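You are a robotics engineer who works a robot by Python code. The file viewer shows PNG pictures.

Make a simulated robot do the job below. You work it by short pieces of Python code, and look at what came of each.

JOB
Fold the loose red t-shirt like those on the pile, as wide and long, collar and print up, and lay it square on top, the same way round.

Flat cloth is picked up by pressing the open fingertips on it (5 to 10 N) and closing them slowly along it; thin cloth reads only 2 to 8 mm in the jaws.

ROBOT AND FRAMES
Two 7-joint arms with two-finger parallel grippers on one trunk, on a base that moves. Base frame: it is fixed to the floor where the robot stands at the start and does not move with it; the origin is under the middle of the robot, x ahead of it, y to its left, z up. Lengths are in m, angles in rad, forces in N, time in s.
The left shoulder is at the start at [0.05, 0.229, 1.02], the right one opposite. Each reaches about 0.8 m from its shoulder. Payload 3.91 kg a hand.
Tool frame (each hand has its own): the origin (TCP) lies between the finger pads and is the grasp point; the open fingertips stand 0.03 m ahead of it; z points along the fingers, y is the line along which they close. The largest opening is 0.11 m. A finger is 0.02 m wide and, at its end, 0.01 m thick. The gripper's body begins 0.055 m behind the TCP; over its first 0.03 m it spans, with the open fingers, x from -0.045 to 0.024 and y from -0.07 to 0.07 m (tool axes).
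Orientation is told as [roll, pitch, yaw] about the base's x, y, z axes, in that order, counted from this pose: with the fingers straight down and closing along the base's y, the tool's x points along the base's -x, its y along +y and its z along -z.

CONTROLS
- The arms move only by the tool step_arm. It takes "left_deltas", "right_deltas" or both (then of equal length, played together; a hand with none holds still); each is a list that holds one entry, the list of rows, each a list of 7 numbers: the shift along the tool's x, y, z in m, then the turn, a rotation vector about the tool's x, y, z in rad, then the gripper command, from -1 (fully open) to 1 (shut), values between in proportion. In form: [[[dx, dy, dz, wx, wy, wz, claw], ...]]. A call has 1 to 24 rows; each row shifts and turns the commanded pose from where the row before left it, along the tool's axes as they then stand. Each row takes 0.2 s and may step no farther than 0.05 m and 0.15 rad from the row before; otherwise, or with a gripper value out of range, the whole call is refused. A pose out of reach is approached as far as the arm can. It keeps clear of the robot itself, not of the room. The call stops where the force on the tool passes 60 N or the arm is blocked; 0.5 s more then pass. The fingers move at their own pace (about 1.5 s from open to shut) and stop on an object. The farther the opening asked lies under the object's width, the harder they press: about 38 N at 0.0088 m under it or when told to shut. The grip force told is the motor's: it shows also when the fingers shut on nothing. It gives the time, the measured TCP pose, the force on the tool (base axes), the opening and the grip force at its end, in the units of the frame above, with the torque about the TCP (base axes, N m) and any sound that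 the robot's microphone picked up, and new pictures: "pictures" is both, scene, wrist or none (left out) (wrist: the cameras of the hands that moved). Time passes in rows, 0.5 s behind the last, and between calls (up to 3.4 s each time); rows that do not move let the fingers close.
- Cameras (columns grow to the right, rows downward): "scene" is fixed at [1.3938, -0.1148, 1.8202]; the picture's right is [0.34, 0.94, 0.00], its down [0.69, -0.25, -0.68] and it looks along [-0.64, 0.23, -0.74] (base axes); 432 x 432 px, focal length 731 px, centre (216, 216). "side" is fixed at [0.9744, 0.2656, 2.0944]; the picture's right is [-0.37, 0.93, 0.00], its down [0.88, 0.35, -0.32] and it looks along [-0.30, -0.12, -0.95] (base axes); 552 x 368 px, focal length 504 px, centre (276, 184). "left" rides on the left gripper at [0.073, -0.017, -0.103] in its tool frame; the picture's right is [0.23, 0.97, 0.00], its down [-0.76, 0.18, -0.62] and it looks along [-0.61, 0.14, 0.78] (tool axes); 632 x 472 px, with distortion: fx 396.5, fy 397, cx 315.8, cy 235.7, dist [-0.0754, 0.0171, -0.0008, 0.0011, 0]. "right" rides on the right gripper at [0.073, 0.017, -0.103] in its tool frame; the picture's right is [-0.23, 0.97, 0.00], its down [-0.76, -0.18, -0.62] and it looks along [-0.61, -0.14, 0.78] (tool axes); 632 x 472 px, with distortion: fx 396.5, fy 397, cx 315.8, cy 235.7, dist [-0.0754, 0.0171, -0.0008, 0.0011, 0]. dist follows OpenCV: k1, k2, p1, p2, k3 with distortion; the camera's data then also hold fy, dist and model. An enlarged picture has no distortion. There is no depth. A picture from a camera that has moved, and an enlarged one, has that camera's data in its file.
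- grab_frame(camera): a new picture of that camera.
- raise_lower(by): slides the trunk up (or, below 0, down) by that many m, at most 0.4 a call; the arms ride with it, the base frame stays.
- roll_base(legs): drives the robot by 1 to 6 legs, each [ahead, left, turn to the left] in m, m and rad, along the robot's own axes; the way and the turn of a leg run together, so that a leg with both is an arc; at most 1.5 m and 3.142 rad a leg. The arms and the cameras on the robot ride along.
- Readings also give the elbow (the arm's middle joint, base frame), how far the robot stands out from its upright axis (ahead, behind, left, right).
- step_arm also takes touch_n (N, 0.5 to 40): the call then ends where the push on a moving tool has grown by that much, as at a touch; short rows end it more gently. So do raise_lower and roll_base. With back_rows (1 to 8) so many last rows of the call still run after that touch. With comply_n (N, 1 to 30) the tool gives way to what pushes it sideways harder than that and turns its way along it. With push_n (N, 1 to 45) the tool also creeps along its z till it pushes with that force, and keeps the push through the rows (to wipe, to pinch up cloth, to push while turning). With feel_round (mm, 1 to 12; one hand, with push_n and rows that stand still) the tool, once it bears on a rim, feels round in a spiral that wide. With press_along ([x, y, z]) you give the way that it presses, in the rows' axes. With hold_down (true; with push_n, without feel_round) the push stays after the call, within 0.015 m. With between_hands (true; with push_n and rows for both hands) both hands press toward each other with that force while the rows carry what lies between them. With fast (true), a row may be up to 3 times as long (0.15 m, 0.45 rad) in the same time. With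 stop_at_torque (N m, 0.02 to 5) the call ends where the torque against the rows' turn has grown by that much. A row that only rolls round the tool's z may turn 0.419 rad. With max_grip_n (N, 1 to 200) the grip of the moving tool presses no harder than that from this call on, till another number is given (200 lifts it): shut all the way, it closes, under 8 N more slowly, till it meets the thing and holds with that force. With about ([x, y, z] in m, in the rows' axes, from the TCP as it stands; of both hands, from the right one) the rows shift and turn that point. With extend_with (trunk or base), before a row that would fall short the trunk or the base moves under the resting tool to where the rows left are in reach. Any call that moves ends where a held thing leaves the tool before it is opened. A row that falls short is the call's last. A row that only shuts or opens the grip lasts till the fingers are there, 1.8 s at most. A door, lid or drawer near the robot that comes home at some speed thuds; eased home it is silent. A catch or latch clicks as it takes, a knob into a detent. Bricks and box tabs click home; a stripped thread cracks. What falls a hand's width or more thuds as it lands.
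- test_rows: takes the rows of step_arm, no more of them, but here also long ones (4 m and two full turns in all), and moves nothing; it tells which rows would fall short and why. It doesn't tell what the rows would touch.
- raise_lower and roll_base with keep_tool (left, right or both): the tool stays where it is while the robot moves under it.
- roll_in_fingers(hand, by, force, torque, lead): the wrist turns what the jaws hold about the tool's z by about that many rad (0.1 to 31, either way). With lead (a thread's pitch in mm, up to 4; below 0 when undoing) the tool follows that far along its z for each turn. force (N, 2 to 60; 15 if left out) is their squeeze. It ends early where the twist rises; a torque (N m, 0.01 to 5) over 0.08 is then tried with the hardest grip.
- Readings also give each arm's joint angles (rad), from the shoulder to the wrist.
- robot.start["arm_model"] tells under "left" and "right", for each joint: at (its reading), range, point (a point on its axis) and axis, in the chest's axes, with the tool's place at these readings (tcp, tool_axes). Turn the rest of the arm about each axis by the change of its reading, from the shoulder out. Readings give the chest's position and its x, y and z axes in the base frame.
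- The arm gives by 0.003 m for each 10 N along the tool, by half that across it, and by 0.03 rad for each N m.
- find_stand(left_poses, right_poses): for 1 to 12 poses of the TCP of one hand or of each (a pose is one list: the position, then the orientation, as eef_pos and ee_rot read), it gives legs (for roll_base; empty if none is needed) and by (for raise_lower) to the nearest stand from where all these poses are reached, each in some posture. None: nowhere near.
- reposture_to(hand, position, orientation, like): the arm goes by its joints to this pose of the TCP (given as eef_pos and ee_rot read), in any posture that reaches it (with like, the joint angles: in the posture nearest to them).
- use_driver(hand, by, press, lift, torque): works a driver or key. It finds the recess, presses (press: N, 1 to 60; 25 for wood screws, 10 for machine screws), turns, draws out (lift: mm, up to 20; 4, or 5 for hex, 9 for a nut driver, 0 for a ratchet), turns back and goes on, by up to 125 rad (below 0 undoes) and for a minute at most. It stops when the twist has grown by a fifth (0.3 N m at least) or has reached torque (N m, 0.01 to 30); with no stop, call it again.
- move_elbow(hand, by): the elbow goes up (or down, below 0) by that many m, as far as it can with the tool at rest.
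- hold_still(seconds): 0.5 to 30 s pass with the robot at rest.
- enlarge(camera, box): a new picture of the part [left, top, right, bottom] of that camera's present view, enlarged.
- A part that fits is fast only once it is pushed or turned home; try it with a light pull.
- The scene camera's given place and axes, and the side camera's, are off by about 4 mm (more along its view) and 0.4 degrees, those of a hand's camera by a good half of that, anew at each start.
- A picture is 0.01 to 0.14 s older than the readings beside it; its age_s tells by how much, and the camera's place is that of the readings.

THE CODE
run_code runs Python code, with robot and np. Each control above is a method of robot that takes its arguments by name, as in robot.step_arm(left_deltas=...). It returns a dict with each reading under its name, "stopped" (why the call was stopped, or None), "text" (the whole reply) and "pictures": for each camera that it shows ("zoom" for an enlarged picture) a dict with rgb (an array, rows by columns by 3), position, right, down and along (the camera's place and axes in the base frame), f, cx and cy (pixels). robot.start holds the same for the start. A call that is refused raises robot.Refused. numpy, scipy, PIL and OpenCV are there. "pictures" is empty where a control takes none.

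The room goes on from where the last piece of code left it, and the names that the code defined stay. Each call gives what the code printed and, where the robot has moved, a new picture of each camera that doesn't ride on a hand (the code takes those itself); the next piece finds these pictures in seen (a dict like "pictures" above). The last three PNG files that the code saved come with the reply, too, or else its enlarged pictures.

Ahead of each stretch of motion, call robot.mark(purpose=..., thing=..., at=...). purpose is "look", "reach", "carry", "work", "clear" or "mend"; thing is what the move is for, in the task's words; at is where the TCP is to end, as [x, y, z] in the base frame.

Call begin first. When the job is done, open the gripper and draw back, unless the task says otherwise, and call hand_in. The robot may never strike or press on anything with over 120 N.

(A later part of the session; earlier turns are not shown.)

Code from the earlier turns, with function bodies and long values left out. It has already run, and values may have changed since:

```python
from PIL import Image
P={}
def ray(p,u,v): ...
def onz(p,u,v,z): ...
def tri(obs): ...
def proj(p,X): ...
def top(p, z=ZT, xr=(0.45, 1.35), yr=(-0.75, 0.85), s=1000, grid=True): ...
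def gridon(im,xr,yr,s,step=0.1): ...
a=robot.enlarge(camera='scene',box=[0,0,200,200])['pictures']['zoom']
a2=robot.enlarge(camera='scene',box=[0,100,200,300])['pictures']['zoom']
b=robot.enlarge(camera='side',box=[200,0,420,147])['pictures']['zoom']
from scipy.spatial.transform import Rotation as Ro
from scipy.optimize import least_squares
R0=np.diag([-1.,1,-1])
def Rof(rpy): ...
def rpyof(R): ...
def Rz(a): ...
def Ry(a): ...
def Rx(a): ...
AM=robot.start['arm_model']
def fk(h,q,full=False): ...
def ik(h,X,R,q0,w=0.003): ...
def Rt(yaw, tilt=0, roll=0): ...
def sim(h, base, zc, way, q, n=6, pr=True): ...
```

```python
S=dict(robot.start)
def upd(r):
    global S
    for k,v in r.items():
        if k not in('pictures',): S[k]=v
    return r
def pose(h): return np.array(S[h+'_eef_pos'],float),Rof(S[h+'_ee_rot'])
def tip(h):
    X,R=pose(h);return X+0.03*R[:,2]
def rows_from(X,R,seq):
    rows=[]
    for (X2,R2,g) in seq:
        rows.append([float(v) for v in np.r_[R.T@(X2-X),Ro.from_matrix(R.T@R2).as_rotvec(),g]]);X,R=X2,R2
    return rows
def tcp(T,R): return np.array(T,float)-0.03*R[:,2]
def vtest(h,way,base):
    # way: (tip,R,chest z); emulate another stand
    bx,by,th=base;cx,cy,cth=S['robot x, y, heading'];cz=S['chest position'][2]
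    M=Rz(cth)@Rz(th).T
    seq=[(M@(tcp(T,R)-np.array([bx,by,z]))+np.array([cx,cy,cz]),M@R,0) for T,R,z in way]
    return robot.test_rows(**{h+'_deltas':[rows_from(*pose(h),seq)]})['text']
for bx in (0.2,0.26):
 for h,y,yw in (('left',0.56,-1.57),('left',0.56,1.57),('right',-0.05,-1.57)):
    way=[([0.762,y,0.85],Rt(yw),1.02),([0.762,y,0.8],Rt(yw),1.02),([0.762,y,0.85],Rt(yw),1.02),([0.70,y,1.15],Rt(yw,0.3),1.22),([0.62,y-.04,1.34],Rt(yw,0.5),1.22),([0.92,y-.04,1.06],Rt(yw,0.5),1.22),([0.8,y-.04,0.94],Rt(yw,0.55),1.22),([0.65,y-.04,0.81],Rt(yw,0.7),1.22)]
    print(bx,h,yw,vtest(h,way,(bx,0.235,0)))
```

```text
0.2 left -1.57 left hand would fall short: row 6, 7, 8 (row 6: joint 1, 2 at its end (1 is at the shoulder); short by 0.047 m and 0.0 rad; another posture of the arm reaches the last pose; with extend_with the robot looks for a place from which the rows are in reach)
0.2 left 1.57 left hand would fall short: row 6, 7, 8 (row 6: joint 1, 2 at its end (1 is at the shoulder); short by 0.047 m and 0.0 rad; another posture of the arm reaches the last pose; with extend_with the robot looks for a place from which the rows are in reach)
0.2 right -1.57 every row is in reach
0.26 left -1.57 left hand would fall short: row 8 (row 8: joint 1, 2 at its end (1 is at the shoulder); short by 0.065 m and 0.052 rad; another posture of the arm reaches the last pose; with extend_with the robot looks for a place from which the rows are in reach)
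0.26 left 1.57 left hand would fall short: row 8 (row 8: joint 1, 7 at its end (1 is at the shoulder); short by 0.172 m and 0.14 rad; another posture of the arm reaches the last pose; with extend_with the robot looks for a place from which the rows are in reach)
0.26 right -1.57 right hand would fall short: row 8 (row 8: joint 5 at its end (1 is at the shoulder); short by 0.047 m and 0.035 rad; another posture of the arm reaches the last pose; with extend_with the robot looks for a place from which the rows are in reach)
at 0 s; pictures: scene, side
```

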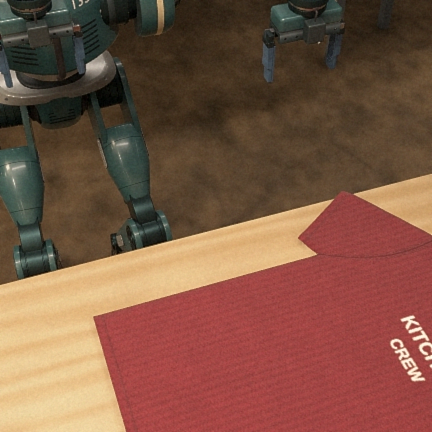

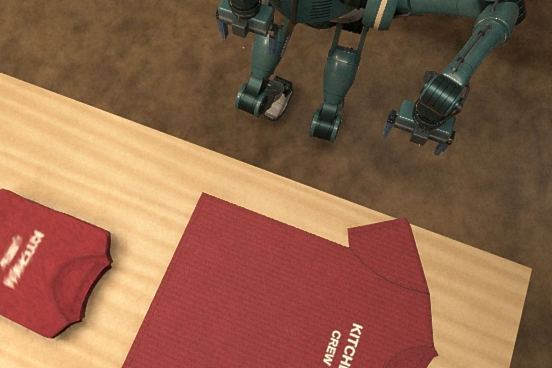

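```python
def worst(bx,by,th,cz,tilt,far,rollmax=0.5,d=0.095):
    w=0
    for h,sg in(('left',1),('right',-1)):
        sh=Rz(th)@np.array([0.05,0.229*sg,0])+[bx,by,cz]
        x=0.996+(d if h==far else -d)
        for y,z,rl in((-0.17,1.18,(-rollmax,rollmax)),(-0.35,1.02,(-rollmax,rollmax)),(-0.54,0.855,(0,rollmax))):
            w=max(w,min(np.linalg.norm(np.array([x,y,z])-0.22*Rt(0,tilt,r)[:,2]-sh) for r in np.linspace(*rl,7)))
    return w
for far,ths in(('right',(0,0.2,0.35,0.5)),('left',(0,-0.2,-0.35,-0.5))):
  for th in ths:
    print(far,th,[ (t,)+tuple(np.round(min((worst(0.385,by,th,cz,t,far),by,cz) for by in np.arange(-0.6,-0.15,0.02) for cz in(1.1,1.15,1.2,1.25)),3).tolist()) for t in(0.35,0.52,0.7)])
```

```text
right 0 [(0.35, 0.646, -0.3, 1.25), (0.52, 0.624, -0.3, 1.25), (0.7, 0.599, -0.3, 1.2)]
right 0.2 [(0.35, 0.631, -0.36, 1.25), (0.52, 0.61, -0.36, 1.2), (0.7, 0.585, -0.36, 1.2)]
right 0.35 [(0.35, 0.624, -0.42, 1.25), (0.52, 0.597, -0.4, 1.2), (0.7, 0.578, -0.4, 1.2)]
right 0.5 [(0.35, 0.617, -0.44, 1.2), (0.52, 0.594, -0.44, 1.2), (0.7, 0.573, -0.42, 1.15)]
left 0 [(0.35, 0.646, -0.5, 1.15), (0.52, 0.62, -0.5, 1.15), (0.7, 0.603, -0.48, 1.15)]
left -0.2 [(0.35, 0.631, -0.46, 1.2), (0.52, 0.61, -0.46, 1.2), (0.7, 0.59, -0.44, 1.15)]
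left -0.35 [(0.35, 0.623, -0.4, 1.2), (0.52, 0.6, -0.4, 1.2), (0.7, 0.58, -0.38, 1.15)]
left -0.5 [(0.35, 0.618, -0.38, 1.25), (0.52, 0.591, -0.36, 1.2), (0.7, 0.572, -0.34, 1.15)]
at 0 s; pictures: none, as the robot has not moved
```

```python
def show(r=None):
    if r is not None:
        upd(r)
        if r.get('stopped'): print('STOPPED',r['stopped'])
    for h in('left','right'):
        print(h,'tip',tip(h),'rot',S[h+'_ee_rot'],'F',S[h+'_wrist_force'],'w',S[h+'_width'],'g',S[h+'_gripper_force'],'q',S[h+'_joint angles'],'el',S[h+'_elbow'])
    print('t',S['time_s'],'base',S['robot x, y, heading'],'chest',S['chest position'])
robot.mark(purpose='reach',thing='loose red t-shirt',at=[0.762,0.56,0.92])
r=robot.roll_base(legs=[[0.21,0.255,0.005]]);show(r)
bx,by,th=S['robot x, y, heading'];cz=S['chest position'][2]
Xl=np.array([0.762,0.56,0.92])
qL,e=ik('left',Rz(th).T@(Xl-[bx,by,cz]),Rz(th).T@Rt(-1.571),np.array([1.9,0.8,-2.0,1.4,1.8,-1.3,-1.1]))
print(qL,e)
q0=np.array(S['left_joint angles'])
for s in np.linspace(0,1,9):
    X,R,pts=fk('left',q0+(qL-q0)*s,True);print(X+[bx,by,cz],R[:,2],pts[3]+[bx,by,cz])
```

```text
left tip [0.6414 0.6379 1.0414] rot [0.0, -0.002, -0.004] F [-0.2, 0.0, 0.1] w 0.11 g 0.1 q [-0.405, 2.281, 0.614, 1.468, 2.206, -1.71, 0.297] el [0.3542, 0.7099, 1.2082]
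right tip [0.5546 0.2099 1.0716] rot [0.003, 0.0, 0.007] F [0.1, 0.5, 0.2] w 0.11 g 0.1 q [2.412, 0.375, -1.696, 1.656, -0.777, 1.696, -1.862] el [0.459, -0.071, 1.2389]
t 2.9 base [0.2104, 0.2539, 0.005] chest [0.208, 0.252, 1.0203]
[ 1.9849  0.7266 -1.9836  1.2605  1.9004 -1.5458 -1.1101] 1.894251668007247e-05
[0.6455 0.6375 1.0715] [ 0.0018 -0.     -1.    ] [0.3585 0.7105 1.2077]
[0.6044 0.74   1.0583] [ 0.0857 -0.1001 -0.9913] [0.2962 0.7498 1.1753]
[0.5738 0.797  1.0041] [ 0.1407 -0.2426 -0.9599] [0.2614 0.7773 1.1196]
[0.5748 0.8023 0.9325] [ 0.1526 -0.3945 -0.9061] [0.2616 0.7913 1.0577]
[0.6071 0.7628 0.8726] [ 0.1084 -0.5116 -0.8524] [0.295  0.7914 1.0078]
[0.6541 0.6962 0.8422] [ 0.0208 -0.5499 -0.835 ] [0.3508 0.778  0.985 ]
[0.6989 0.6262 0.8429] [-0.0629 -0.4779 -0.8762] [0.4126 0.7528 0.9968]
[0.7347 0.5751 0.8688] [-0.081  -0.2876 -0.9543] [0.4627 0.7177 1.0419]
[0.7635 0.5572 0.92  ] [ 0.0001  0.     -1.    ] [0.487  0.6752 1.111 ]
at 3 s; pictures: scene, side
```

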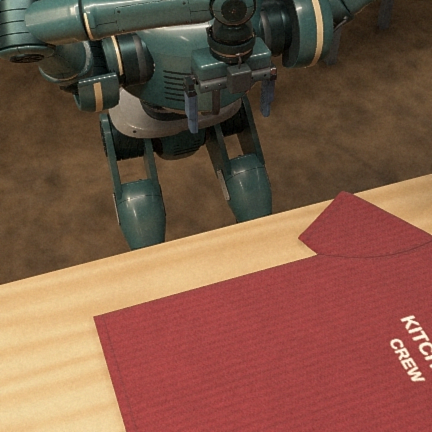

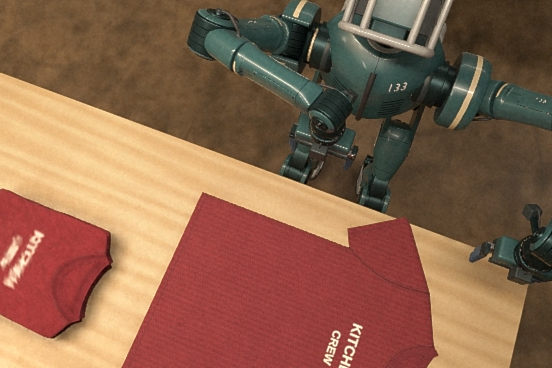

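```python
Xl=np.array([0.75,0.56,0.99])
qL,e=ik('left',Rz(th).T@(Xl-[bx,by,cz]),Rz(th).T@Rt(-1.571),np.array([2.0,0.8,-2.0,1.4,1.8,-1.3,-1.1]))
print(qL,e,min(fk('left',q0+(qL-q0)*s)[0][2]+cz for s in np.linspace(0,1,20)))
robot.mark(purpose='reach',thing='loose red t-shirt',at=Xl.tolist())
r=robot.reposture_to(hand='left',position=Xl.tolist(),orientation=[0,0,-1.571],like=qL.tolist());show(r)
for h,y,yw in (('left',0.56,-1.57),('right',-0.05,-1.57)):
    way=[([0.762,y,0.85],Rt(yw),1.02),([0.762,y,0.8],Rt(yw),1.02),([0.762,y,0.85],Rt(yw),1.02),([0.70,y,1.15],Rt(yw,0.3),1.22),([0.60,y,1.34],Rt(yw,0.5),1.22),([0.93,y,1.06],Rt(yw,0.55),1.22),([0.8,y,0.94],Rt(yw,0.6),1.22),([0.65,y,0.81],Rt(yw,0.7),1.22)]
    print(h,yw,vtest(h,way,(bx,by,th)))
pl=robot.grab_frame(camera='left')['pictures']['left'];Image.fromarray(pl['rgb']).save('l.png')
Image.fromarray(top(pl,xr=(0.5,1.25),yr=(0.1,0.8))).save('a.png')
```

```text
[ 2.1142  0.7104 -1.978   1.2275  1.9616 -1.6751 -1.1222] 2.6061741841620465e-05 0.877067751054849
left tip [0.7502 0.5606 0.9598] rot [0.004, 0.0, -1.571] F [-0.1, 0.0, -0.1] w 0.11 g 0.0 q [2.061, 0.723, -1.887, 1.216, 1.902, -1.714, -1.115] el [0.475, 0.674, 1.1301]
right tip [0.5548 0.2104 1.0715] rot [0.003, 0.0, 0.007] F [0.2, 0.1, 0.2] w 0.11 g 0.0 q [2.414, 0.375, -1.698, 1.656, -0.775, 1.695, -1.862] el [0.458, -0.07, 1.2388]
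t 8.4 base [0.2107, 0.2542, 0.005] chest [0.2083, 0.2531, 1.02]
left -1.57 every row is in reach
right -1.57 right hand would fall short: row 8 (row 8: joint 5 at its end (1 is at the shoulder); short by 0.005 m and 0.0 rad; another posture of the arm reaches the last pose; with extend_with the robot looks for a place from which the rows are in reach)
at 8 s; pictures: scene, side, l.png, a.png
```

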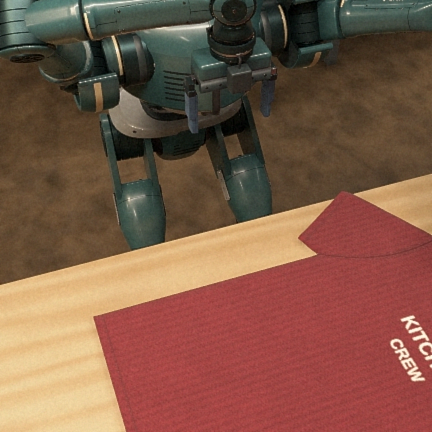

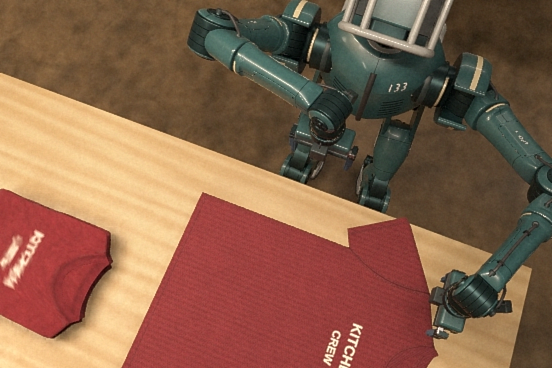

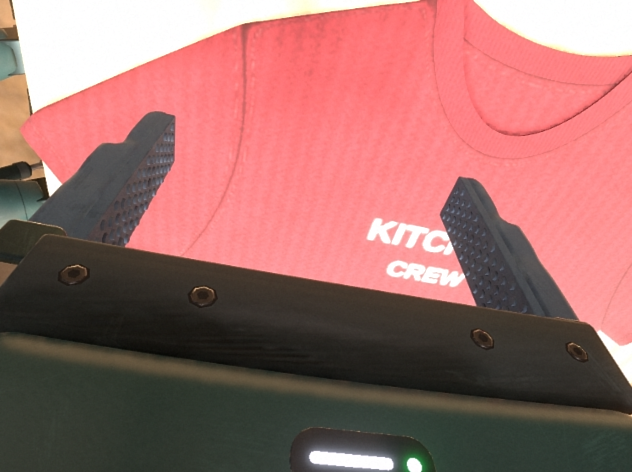

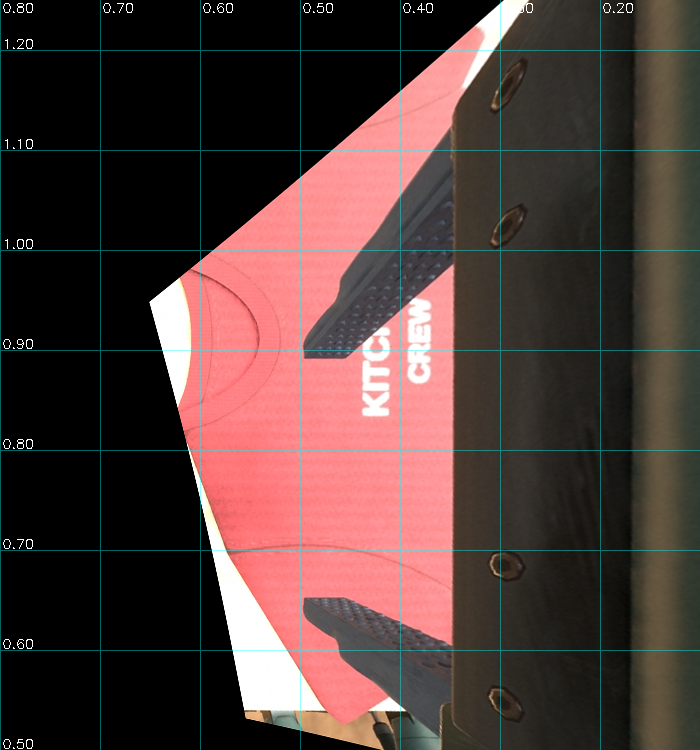

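```python
from scipy.interpolate import PchipInterpolator
from scipy.spatial.transform import Slerp
G={'left':-1.,'right':-1.}
def cw(w): return float(np.clip(1-w/0.055,-1,1))
def plan(h,way,n,ts=None,ease=True,start=None):
    # way: list of (tip,R,claw); smooth path from the present pose in n rows
    X0,Rs=pose(h) if start is None else start
    T=np.array([X0+0.03*Rs[:,2]]+[np.array(w[0],float) for w in way]);Rl=[Rs]+[w[1] for w in way];g=[G[h]]+[w[2] for w in way]
    if ts is None:
        d=[max(np.linalg.norm(T[i+1]-T[i]),0.3*Ro.from_matrix(Rl[i].T@Rl[i+1]).magnitude(),1e-3) for i in range(len(way))]
        ts=np.r_[0,np.cumsum(d)];ts/=ts[-1]
    u=np.arange(1,n+1)/n
    if ease:
        v=np.minimum(np.minimum(np.arange(1,n+1),np.arange(n,0,-1))/3.,1);u=np.cumsum(v)/v.sum()
    u=np.clip(u,0,1)
    Pp=PchipInterpolator(ts,T)(u) if len(way)>1 else T[0]+np.outer(u,T[1]-T[0])
    Rr=Slerp(ts,Ro.from_matrix(np.array(Rl)))(u).as_matrix();gg=np.interp(u,ts,g)
    return rows_from(X0,Rs,[(tcp(Pp[i],Rr[i]),Rr[i],gg[i]) for i in range(n)])
def go(L=None,R=None,n=12,ts=None,ease=True,test=False,**kw):
    a={}
    if L: a['left_deltas']=[plan('left',L,n,ts,ease)]
    if R: a['right_deltas']=[plan('right',R,n,ts,ease)]
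    if test:
        for k,v in a.items(): v=np.array(v[0]);print(k,np.linalg.norm(v[:,:3],axis=1).max(),np.linalg.norm(v[:,3:6],axis=1).max())
        print(robot.test_rows(**a)['text']);return
    r=robot.step_arm(**a,**kw)
    if L:G['left']=L[-1][2]
    if R:G['right']=R[-1][2]
    show(r);return r
def cams(*cs):
    return {c:robot.grab_frame(camera=c)['pictures'][c] for c in cs}
YW=-np.pi/2;g6=cw(0.06)
L=[([0.762,0.562,0.86],Rt(YW),g6),([0.763,0.562,0.813],Rt(YW),g6)]
R=[([0.757,-0.04,0.87],Rt(YW),g6),([0.763,-0.05,0.813],Rt(YW),g6)]
go(L,R,n=16,ts=[0,0.83,1],test=True)
robot.mark(purpose='reach',thing='loose red t-shirt',at=[0.763,-0.05,0.843])
r=go(L,R,n=16,ts=[0,0.83,1],pictures='wrist')
Image.fromarray(np.hstack([r['pictures']['left']['rgb'],r['pictures']['right']['rgb']])).save('l.png')
```

```text
left_deltas 0.01937609513964419 0.0003446800329842607
right_deltas 0.04425317039027797 0.13578300870035365
every row is in reach
left tip [0.7627 0.562  0.8134] rot [-0.003, 0.002, -1.569] F [0.0, 0.0, 0.2] w 0.06 g 0.1 q [1.81, 0.754, -1.934, 1.285, 1.794, -1.438, -1.091] el [0.4899, 0.682, 1.07]
right tip [ 0.7631 -0.05    0.8124] rot [-0.004, 0.002, -1.569] F [0.0, 0.1, 0.3] w 0.0596 g 0.1 q [1.941, 0.709, -2.169, 1.299, -1.194, 1.326, -1.11] el [0.4941, -0.164, 1.0989]
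t 12.0 base [0.2107, 0.2542, 0.005] chest [0.2082, 0.253, 1.0204]
at 12 s; pictures: scene, side, l.png
```

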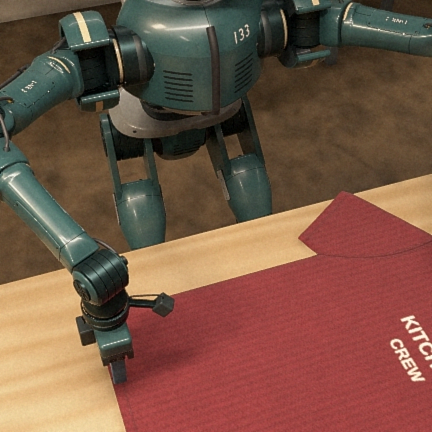

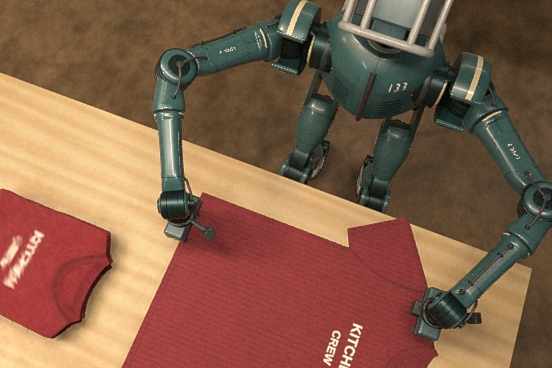

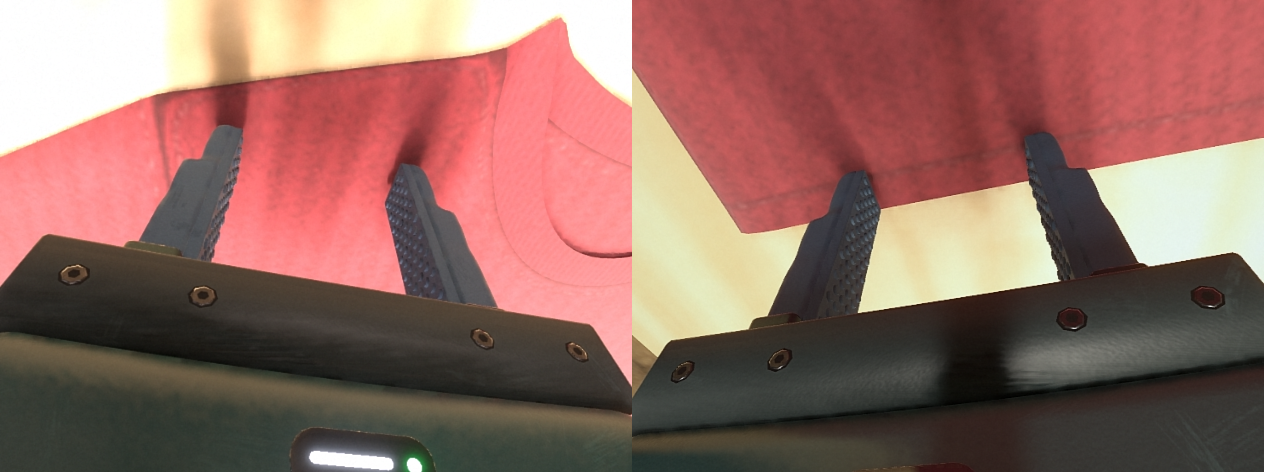

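```python
robot.mark(purpose='work',thing='loose red t-shirt',at=[0.763,0.562,0.83])
rows=[[0,0,0,0,0,0,g6]]*8
r=robot.step_arm(left_deltas=[rows],right_deltas=[rows],push_n=7);show(r);print(r['text'])
```

```text
left tip [0.7628 0.5618 0.8055] rot [0.002, 0.002, -1.569] F [-0.1, 0.7, 7.4] w 0.0601 g 0.0 q [1.791, 0.754, -1.93, 1.285, 1.784, -1.421, -1.087] el [0.491, 0.682, 1.066]
right tip [ 0.7633 -0.0497  0.8044] rot [0.002, 0.002, -1.569] F [-0.4, -0.1, 6.7] w 0.0595 g 0.0 q [1.923, 0.709, -2.171, 1.299, -1.203, 1.306, -1.108] el [0.4951, -0.1642, 1.095]
t 13.7 base [0.2107, 0.2542, 0.005] chest [0.2073, 0.2527, 1.0207]
time_s: 13.7
left_eef_pos: [0.7627, 0.5617, 0.8355]
left_ee_rot: [0.002, 0.002, -1.569]
left_wrist_force: [-0.1, 0.7, 7.4]
left_mean force: [-0.05, 0.43, 3.87]
left_moment: [0.04, 0.0, -0.01]
left_width: 0.0601
left_gripper_force: 0.0
left_joint angles: [1.791, 0.754, -1.93, 1.285, 1.784, -1.421, -1.087]
left_elbow: [0.491, 0.682, 1.066]
right_eef_pos: [0.7632, -0.0498, 0.8344]
right_ee_rot: [0.002, 0.002, -1.569]
right_wrist_force: [-0.4, -0.1, 6.7]
right_mean force: [-0.15, 0.15, 3.64]
right_moment: [-0.08, 0.01, 0.0]
right_width: 0.0595
right_gripper_force: 0.0
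right_joint angles: [1.923, 0.709, -2.171, 1.299, -1.203, 1.306, -1.108]
right_elbow: [0.4951, -0.1642, 1.095]
left joints allow a turn about the tool's z of: [1.92, -4.189]
right joints allow a turn about the tool's z of: [4.189, -1.92]
trunk travel left (down, up): [-0.24, 0.263]
robot x, y, heading: [0.2107, 0.2542, 0.005]
stands out: [0.61, 0.3, 0.5, 0.49]
chest position: [0.2073, 0.2527, 1.0207]
chest axes: [[1.0, 0.0046, 0.0014], [-0.0046, 1.0, 0.0], [-0.0014, 0.0, 1.0]]
at 14 s; pictures: scene, side
```

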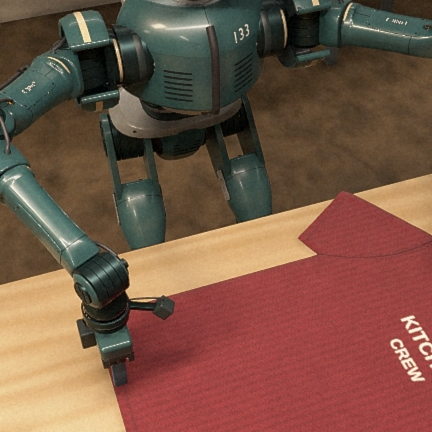

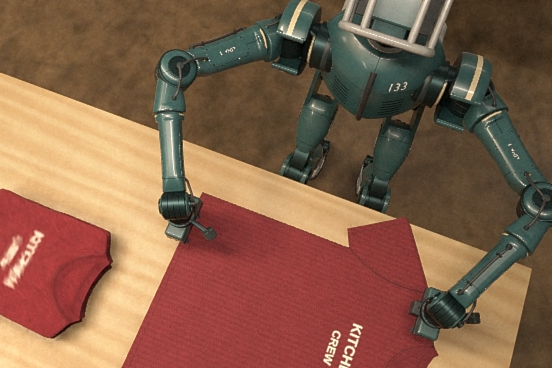

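```python
rows=[[0,0,0,0,0,0,float(g)] for g in np.linspace(g6,1,11)[1:]]+[[0,0,0,0,0,0,1]]
r=robot.step_arm(left_deltas=[rows],right_deltas=[rows],push_n=7,pictures='wrist');G['left']=G['right']=1.;show(r)
def wr(r=None,name='l.png'):
    p=r['pictures'] if r else cams('left','right')
    Image.fromarray(np.hstack([p[c]['rgb'] for c in('left','right') if c in p])).save(name);return p
wr(r);
```

```text
left tip [0.7622 0.5607 0.8057] rot [0.0, 0.0, -1.571] F [-1.1, -0.7, 6.9] w 0.007 g 5.8 q [1.787, 0.754, -1.923, 1.286, 1.782, -1.424, -1.087] el [0.491, 0.6819, 1.0649]
right tip [ 0.7634 -0.0496  0.8044] rot [0.003, 0.002, -1.571] F [0.5, 1.4, 6.4] w 0.0073 g 3.8 q [1.922, 0.71, -2.166, 1.302, -1.21, 1.307, -1.103] el [0.4949, -0.1651, 1.094]
t 22.9 base [0.2106, 0.2542, 0.005] chest [0.2073, 0.2527, 1.0206]
at 23 s; pictures: scene, side, l.png
```

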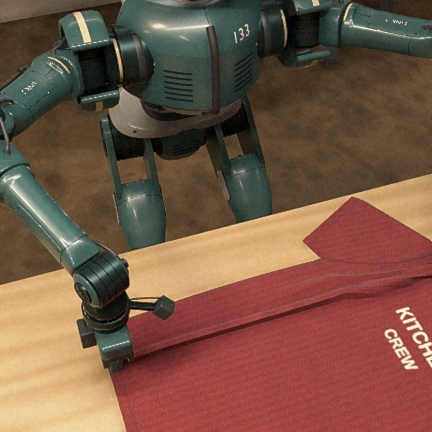

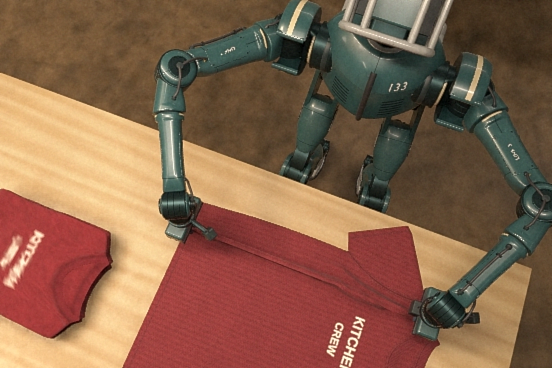

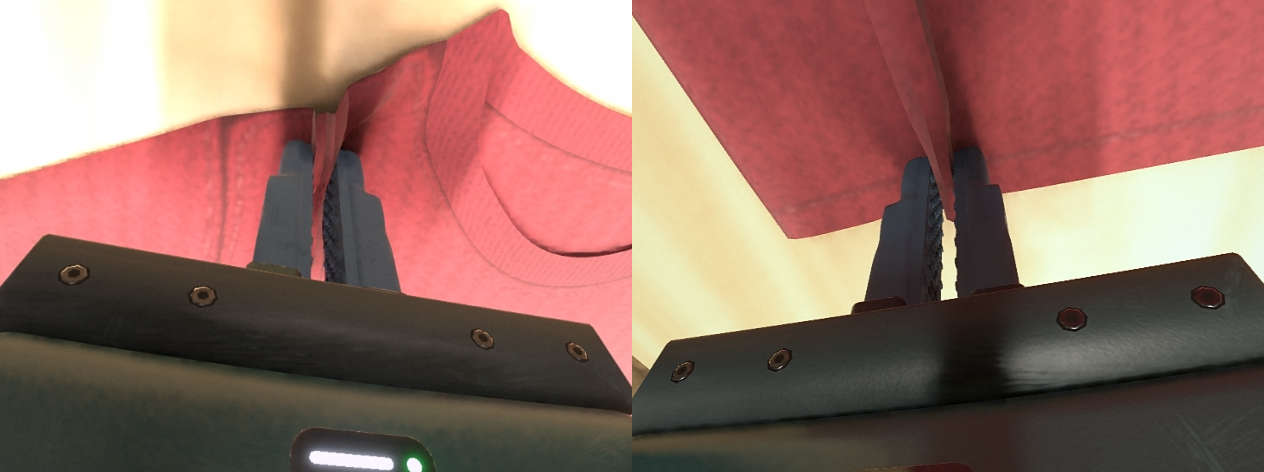

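```python
robot.mark(purpose='work',thing='loose red t-shirt',at=[0.745,0.564,0.95])
r=go([([0.76,0.562,0.84],Rt(YW),1),([0.745,0.564,0.92],Rt(YW,0.1),1)],[([0.76,-0.051,0.84],Rt(YW),1),([0.745,-0.053,0.92],Rt(YW,0.1),1)],n=10,pictures='wrist');wr(r);
```

```text
left tip [0.7453 0.5648 0.9151] rot [0.094, 0.002, -1.572] F [0.2, -1.1, -0.7] w 0.0066 g 4.5 q [1.997, 0.846, -1.861, 1.426, 1.791, -1.566, -1.03] el [0.459, 0.7019, 1.1071]
right tip [ 0.7451 -0.0533  0.9156] rot [0.096, -0.003, -1.569] F [0.4, 1.6, 0.0] w 0.0034 g 34.9 q [2.162, 0.805, -2.121, 1.445, -1.216, 1.449, -1.044] el [0.4551, -0.1869, 1.1391]
t 25.5 base [0.2107, 0.2542, 0.005] chest [0.2083, 0.2526, 1.0212]
at 26 s; pictures: scene, side, l.png
```

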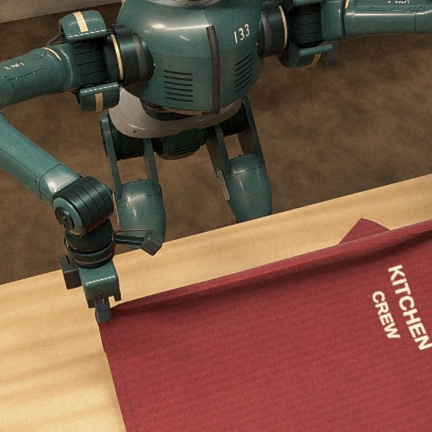

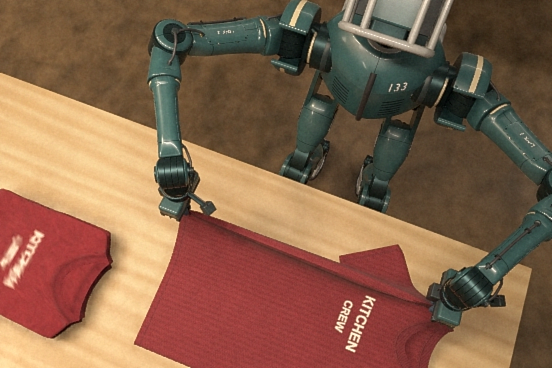

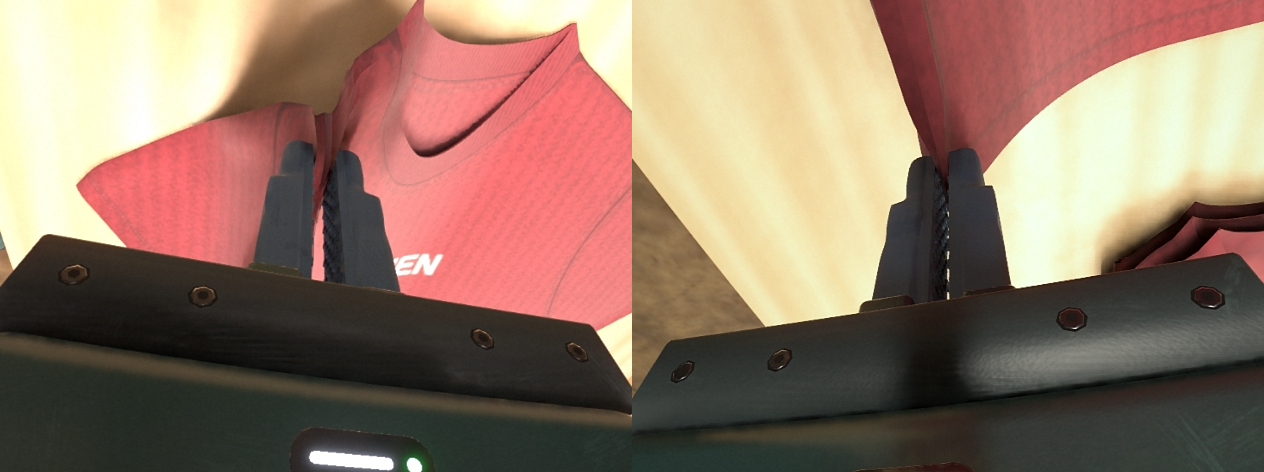

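```python
r=robot.hold_still(seconds=1.0);show(r)
a=robot.enlarge(camera='left',box=[200,0,520,240])['pictures']['zoom']
b=robot.enlarge(camera='right',box=[180,40,440,235])['pictures']['zoom']
Image.fromarray(np.hstack([a['rgb'],b['rgb']])).save('l.png')
c=robot.enlarge(camera='side',box=[320,220,500,340])['pictures']['zoom']
Image.fromarray(c['rgb']).resize((1104,736),Image.LANCZOS).save('a.png')
```

```text
left tip [0.7453 0.5648 0.915 ] rot [0.094, 0.002, -1.572] F [0.1, -1.4, -0.5] w 0.0066 g 4.3 q [1.997, 0.846, -1.861, 1.426, 1.791, -1.566, -1.03] el [0.459, 0.7019, 1.1071]
right tip [ 0.7451 -0.0532  0.9156] rot [0.096, -0.003, -1.569] F [0.6, 1.6, -0.2] w 0.0034 g 34.5 q [2.162, 0.805, -2.121, 1.445, -1.216, 1.449, -1.044] el [0.4551, -0.1869, 1.1391]
t 26.9 base [0.2107, 0.2542, 0.005] chest [0.2083, 0.2527, 1.0212]
at 27 s; pictures: scene, side, l.png, a.png
```

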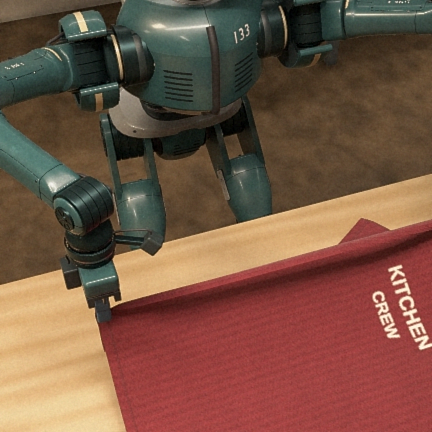

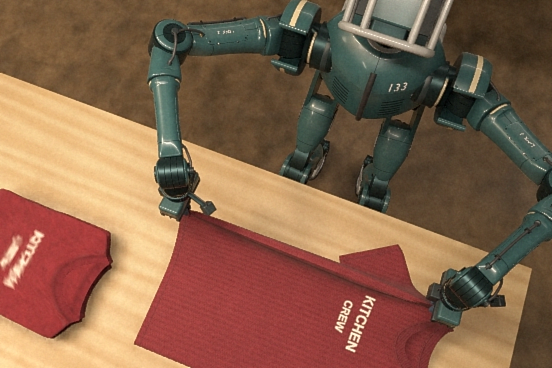

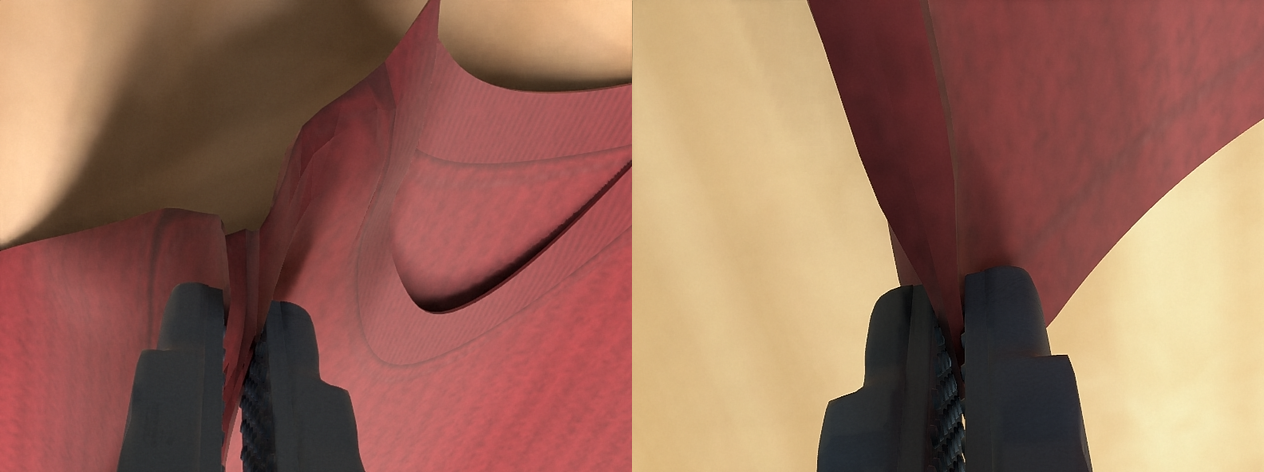

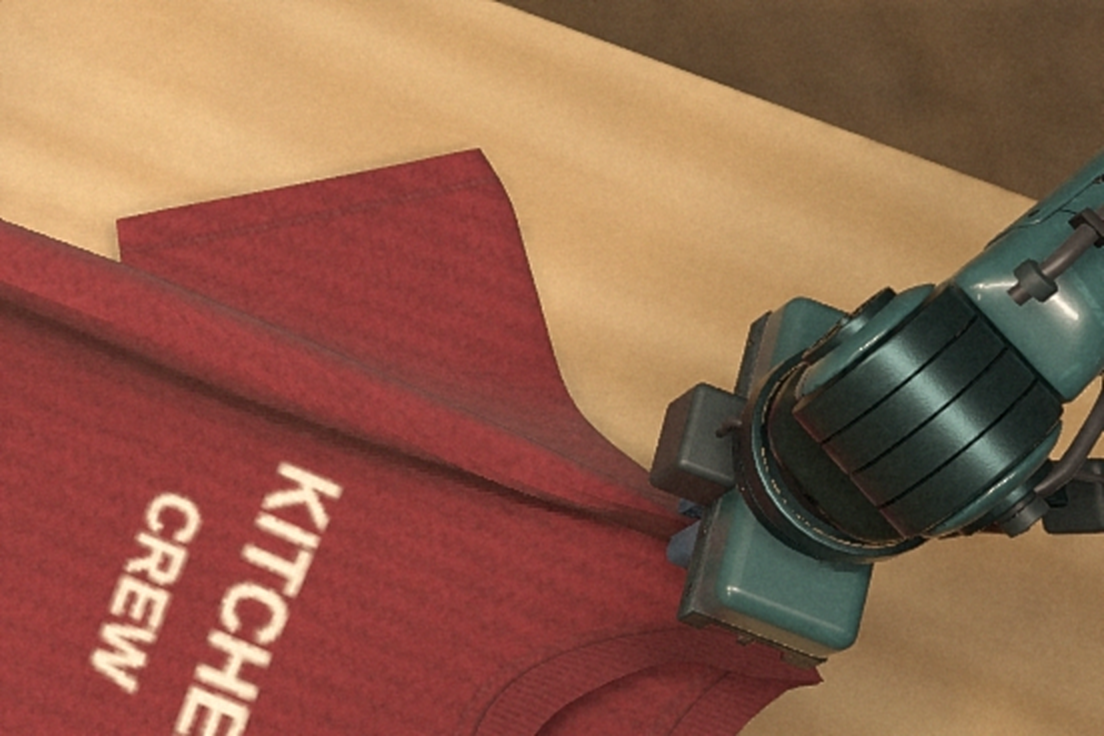

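```python
r=robot.step_arm(left_deltas=[[[0,0,0,0,0,0,1.0]]*2],max_grip_n=35);show(r);print(r['text'][-300:])
```

```text
left tip [0.7453 0.5648 0.915 ] rot [0.094, 0.002, -1.572] F [0.1, -1.4, -0.6] w 0.0066 g 4.8 q [1.997, 0.846, -1.861, 1.426, 1.791, -1.566, -1.03] el [0.459, 0.7019, 1.1071]
right tip [ 0.7451 -0.0531  0.9156] rot [0.096, -0.003, -1.569] F [0.5, 1.6, -0.1] w 0.0034 g 34.8 q [2.162, 0.805, -2.121, 1.445, -1.216, 1.449, -1.044] el [0.4551, -0.1869, 1.1391]
t 27.4 base [0.2107, 0.2542, 0.005] chest [0.2083, 0.2527, 1.0212]
ints allow a turn about the tool's z of: [1.92, -4.014]
trunk travel left (down, up): [-0.24, 0.263]
robot x, y, heading: [0.2107, 0.2542, 0.005]
stands out: [0.59, 0.3, 0.52, 0.51]
chest position: [0.2083, 0.2527, 1.0212]
chest axes: [[1.0, 0.0046, -0.0001], [-0.0046, 1.0, 0.0], [0.0001, 0.0, 1.0]]
at 27 s; pictures: scene, side
```

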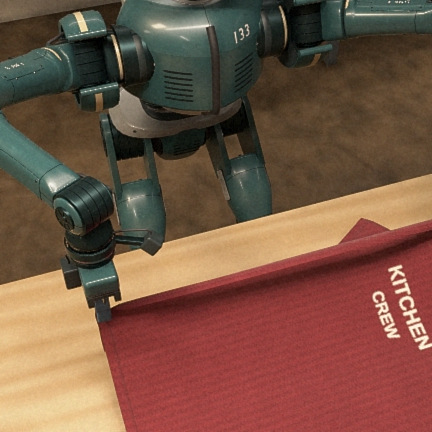

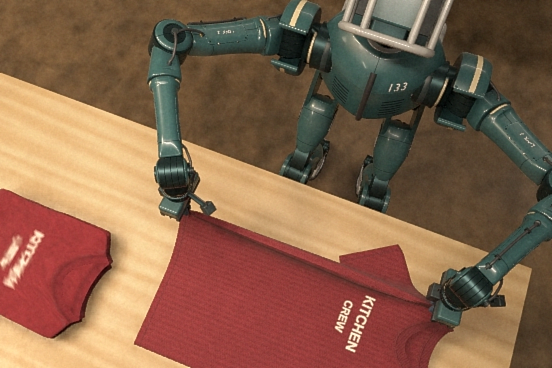

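```python
robot.mark(purpose='work',thing='loose red t-shirt',at=[0.60,0.564,1.36])
r=robot.raise_lower(by=0.2);show(r);wr();
```

```text
left tip [0.7455 0.5645 1.1141] rot [0.094, 0.002, -1.572] F [0.0, -1.1, -0.7] w 0.0066 g 4.2 q [1.998, 0.846, -1.864, 1.426, 1.792, -1.564, -1.031] el [0.4591, 0.702, 1.3059]
right tip [ 0.7447 -0.0528  1.1147] rot [0.096, -0.003, -1.571] F [0.4, 1.3, -0.3] w 0.0034 g 34.7 q [2.166, 0.805, -2.126, 1.447, -1.213, 1.445, -1.042] el [0.4548, -0.1871, 1.3389]
t 30.4 base [0.2107, 0.2542, 0.005] chest [0.2086, 0.2528, 1.2202]
at 31 s; pictures: scene, side, l.png
```

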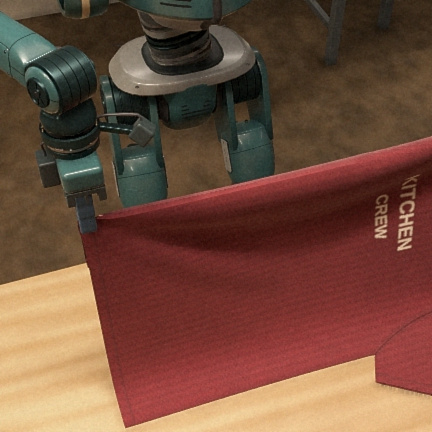

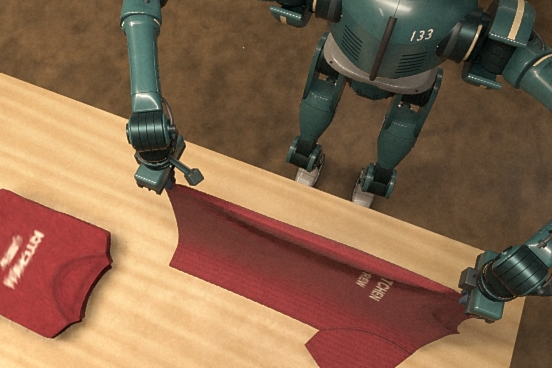

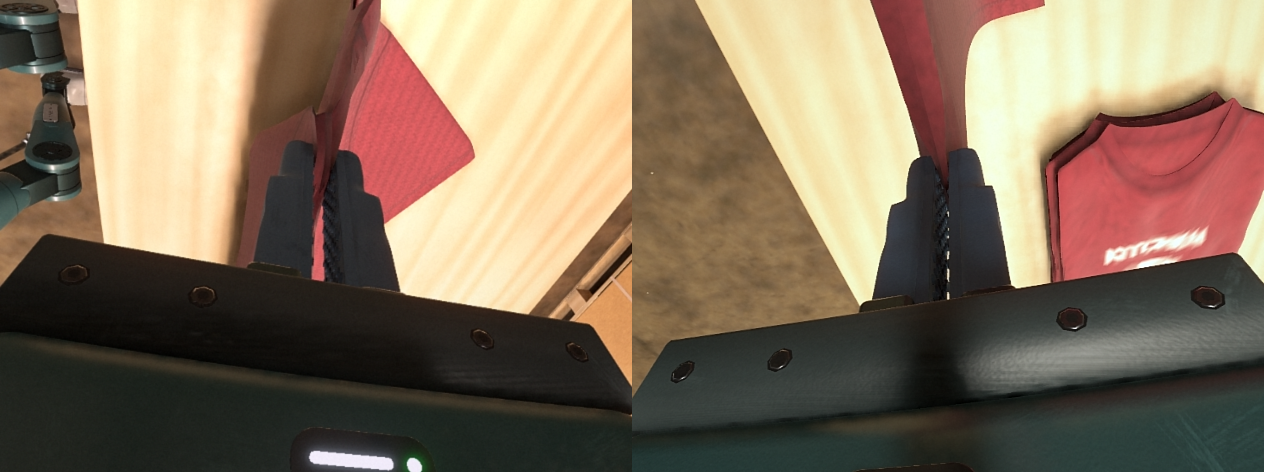

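```python
PR1=cams('right')['right']
L=[([0.61,0.566,1.34],Rt(YW,0.4),1)];R=[([0.61,-0.054,1.34],Rt(YW,0.4),1)]
go(L,R,n=14,test=True)
r=go(L,R,n=14,pictures='wrist',max_grip_n=200);p=wr(r);PR2=p['right']
```

```text
left_deltas 0.022265289226050363 0.025500635830444186
right_deltas 0.022181512583912186 0.025334588441186124
every row is in reach
left tip [0.6093 0.5671 1.3403] rot [0.398, -0.006, -1.573] F [0.2, -1.4, -0.8] w 0.0065 g 3.8 q [2.48, 1.044, -1.609, 1.724, 1.904, -1.92, -0.838] el [0.3632, 0.7399, 1.3569]
right tip [ 0.6096 -0.0541  1.341 ] rot [0.395, -0.005, -1.567] F [0.2, 1.4, -0.6] w 0.0033 g 35.0 q [2.733, 1.007, -1.941, 1.731, -1.136, 1.799, -0.873] el [0.3391, -0.228, 1.384]
t 34.0 base [0.2107, 0.2542, 0.005] chest [0.2083, 0.2528, 1.2203]
at 35 s; pictures: scene, side, l.png
```

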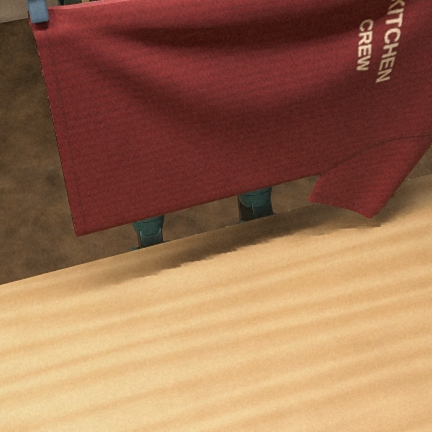

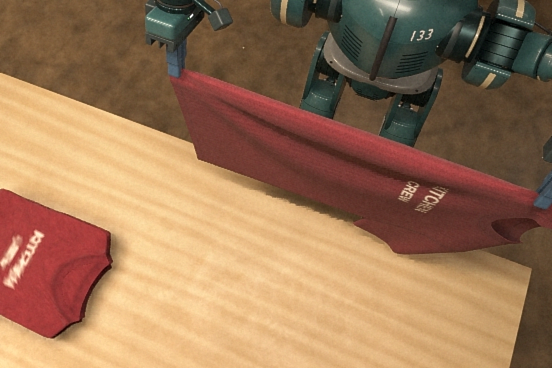

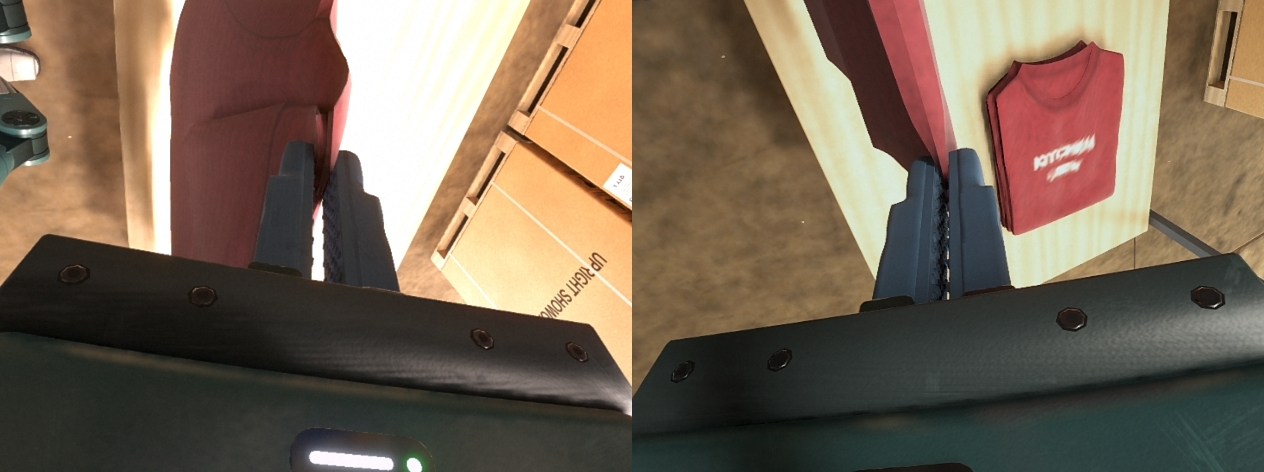

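```python
ZP=robot.enlarge(camera='right',box=[280,25,560,245])['pictures']['zoom']
ZS=robot.enlarge(camera='side',box=[0,175,255,345])['pictures']['zoom']
C=cams('scene','side')
Image.fromarray(ZP['rgb']).resize((1264,944),Image.LANCZOS).save('a.png')
Image.fromarray(ZS['rgb']).resize((1104,736),Image.LANCZOS).save('b.png')
print('hem corner',tri([(C['scene'],76,236),(C['side'],198,159)]))
print('sleeve tip',tri([(C['scene'],372,218),(C['side'],397,253)]))
print('sleeve in',tri([(C['scene'],309,201),(C['side'],354,224)]))
ims=[]
for z in (0.835,0.85):
    ims.append(np.hstack([top(q,z=z,xr=(0.8,1.2),yr=(-0.62,-0.15),s=1100) for q in (ZP,ZS,PR1)]))
Image.fromarray(np.vstack(ims)).save('c.png')
```

```text
hem corner (array([ 0.6303, -0.07  ,  0.9742]), [0.0004, 0.0004])
sleeve tip (array([0.6328, 0.4621, 0.8222]), [0.0, 0.0])
sleeve in (array([0.6247, 0.3307, 0.9054]), [0.0008, 0.0008])
at 35 s; pictures: a.png, b.png, c.png
```

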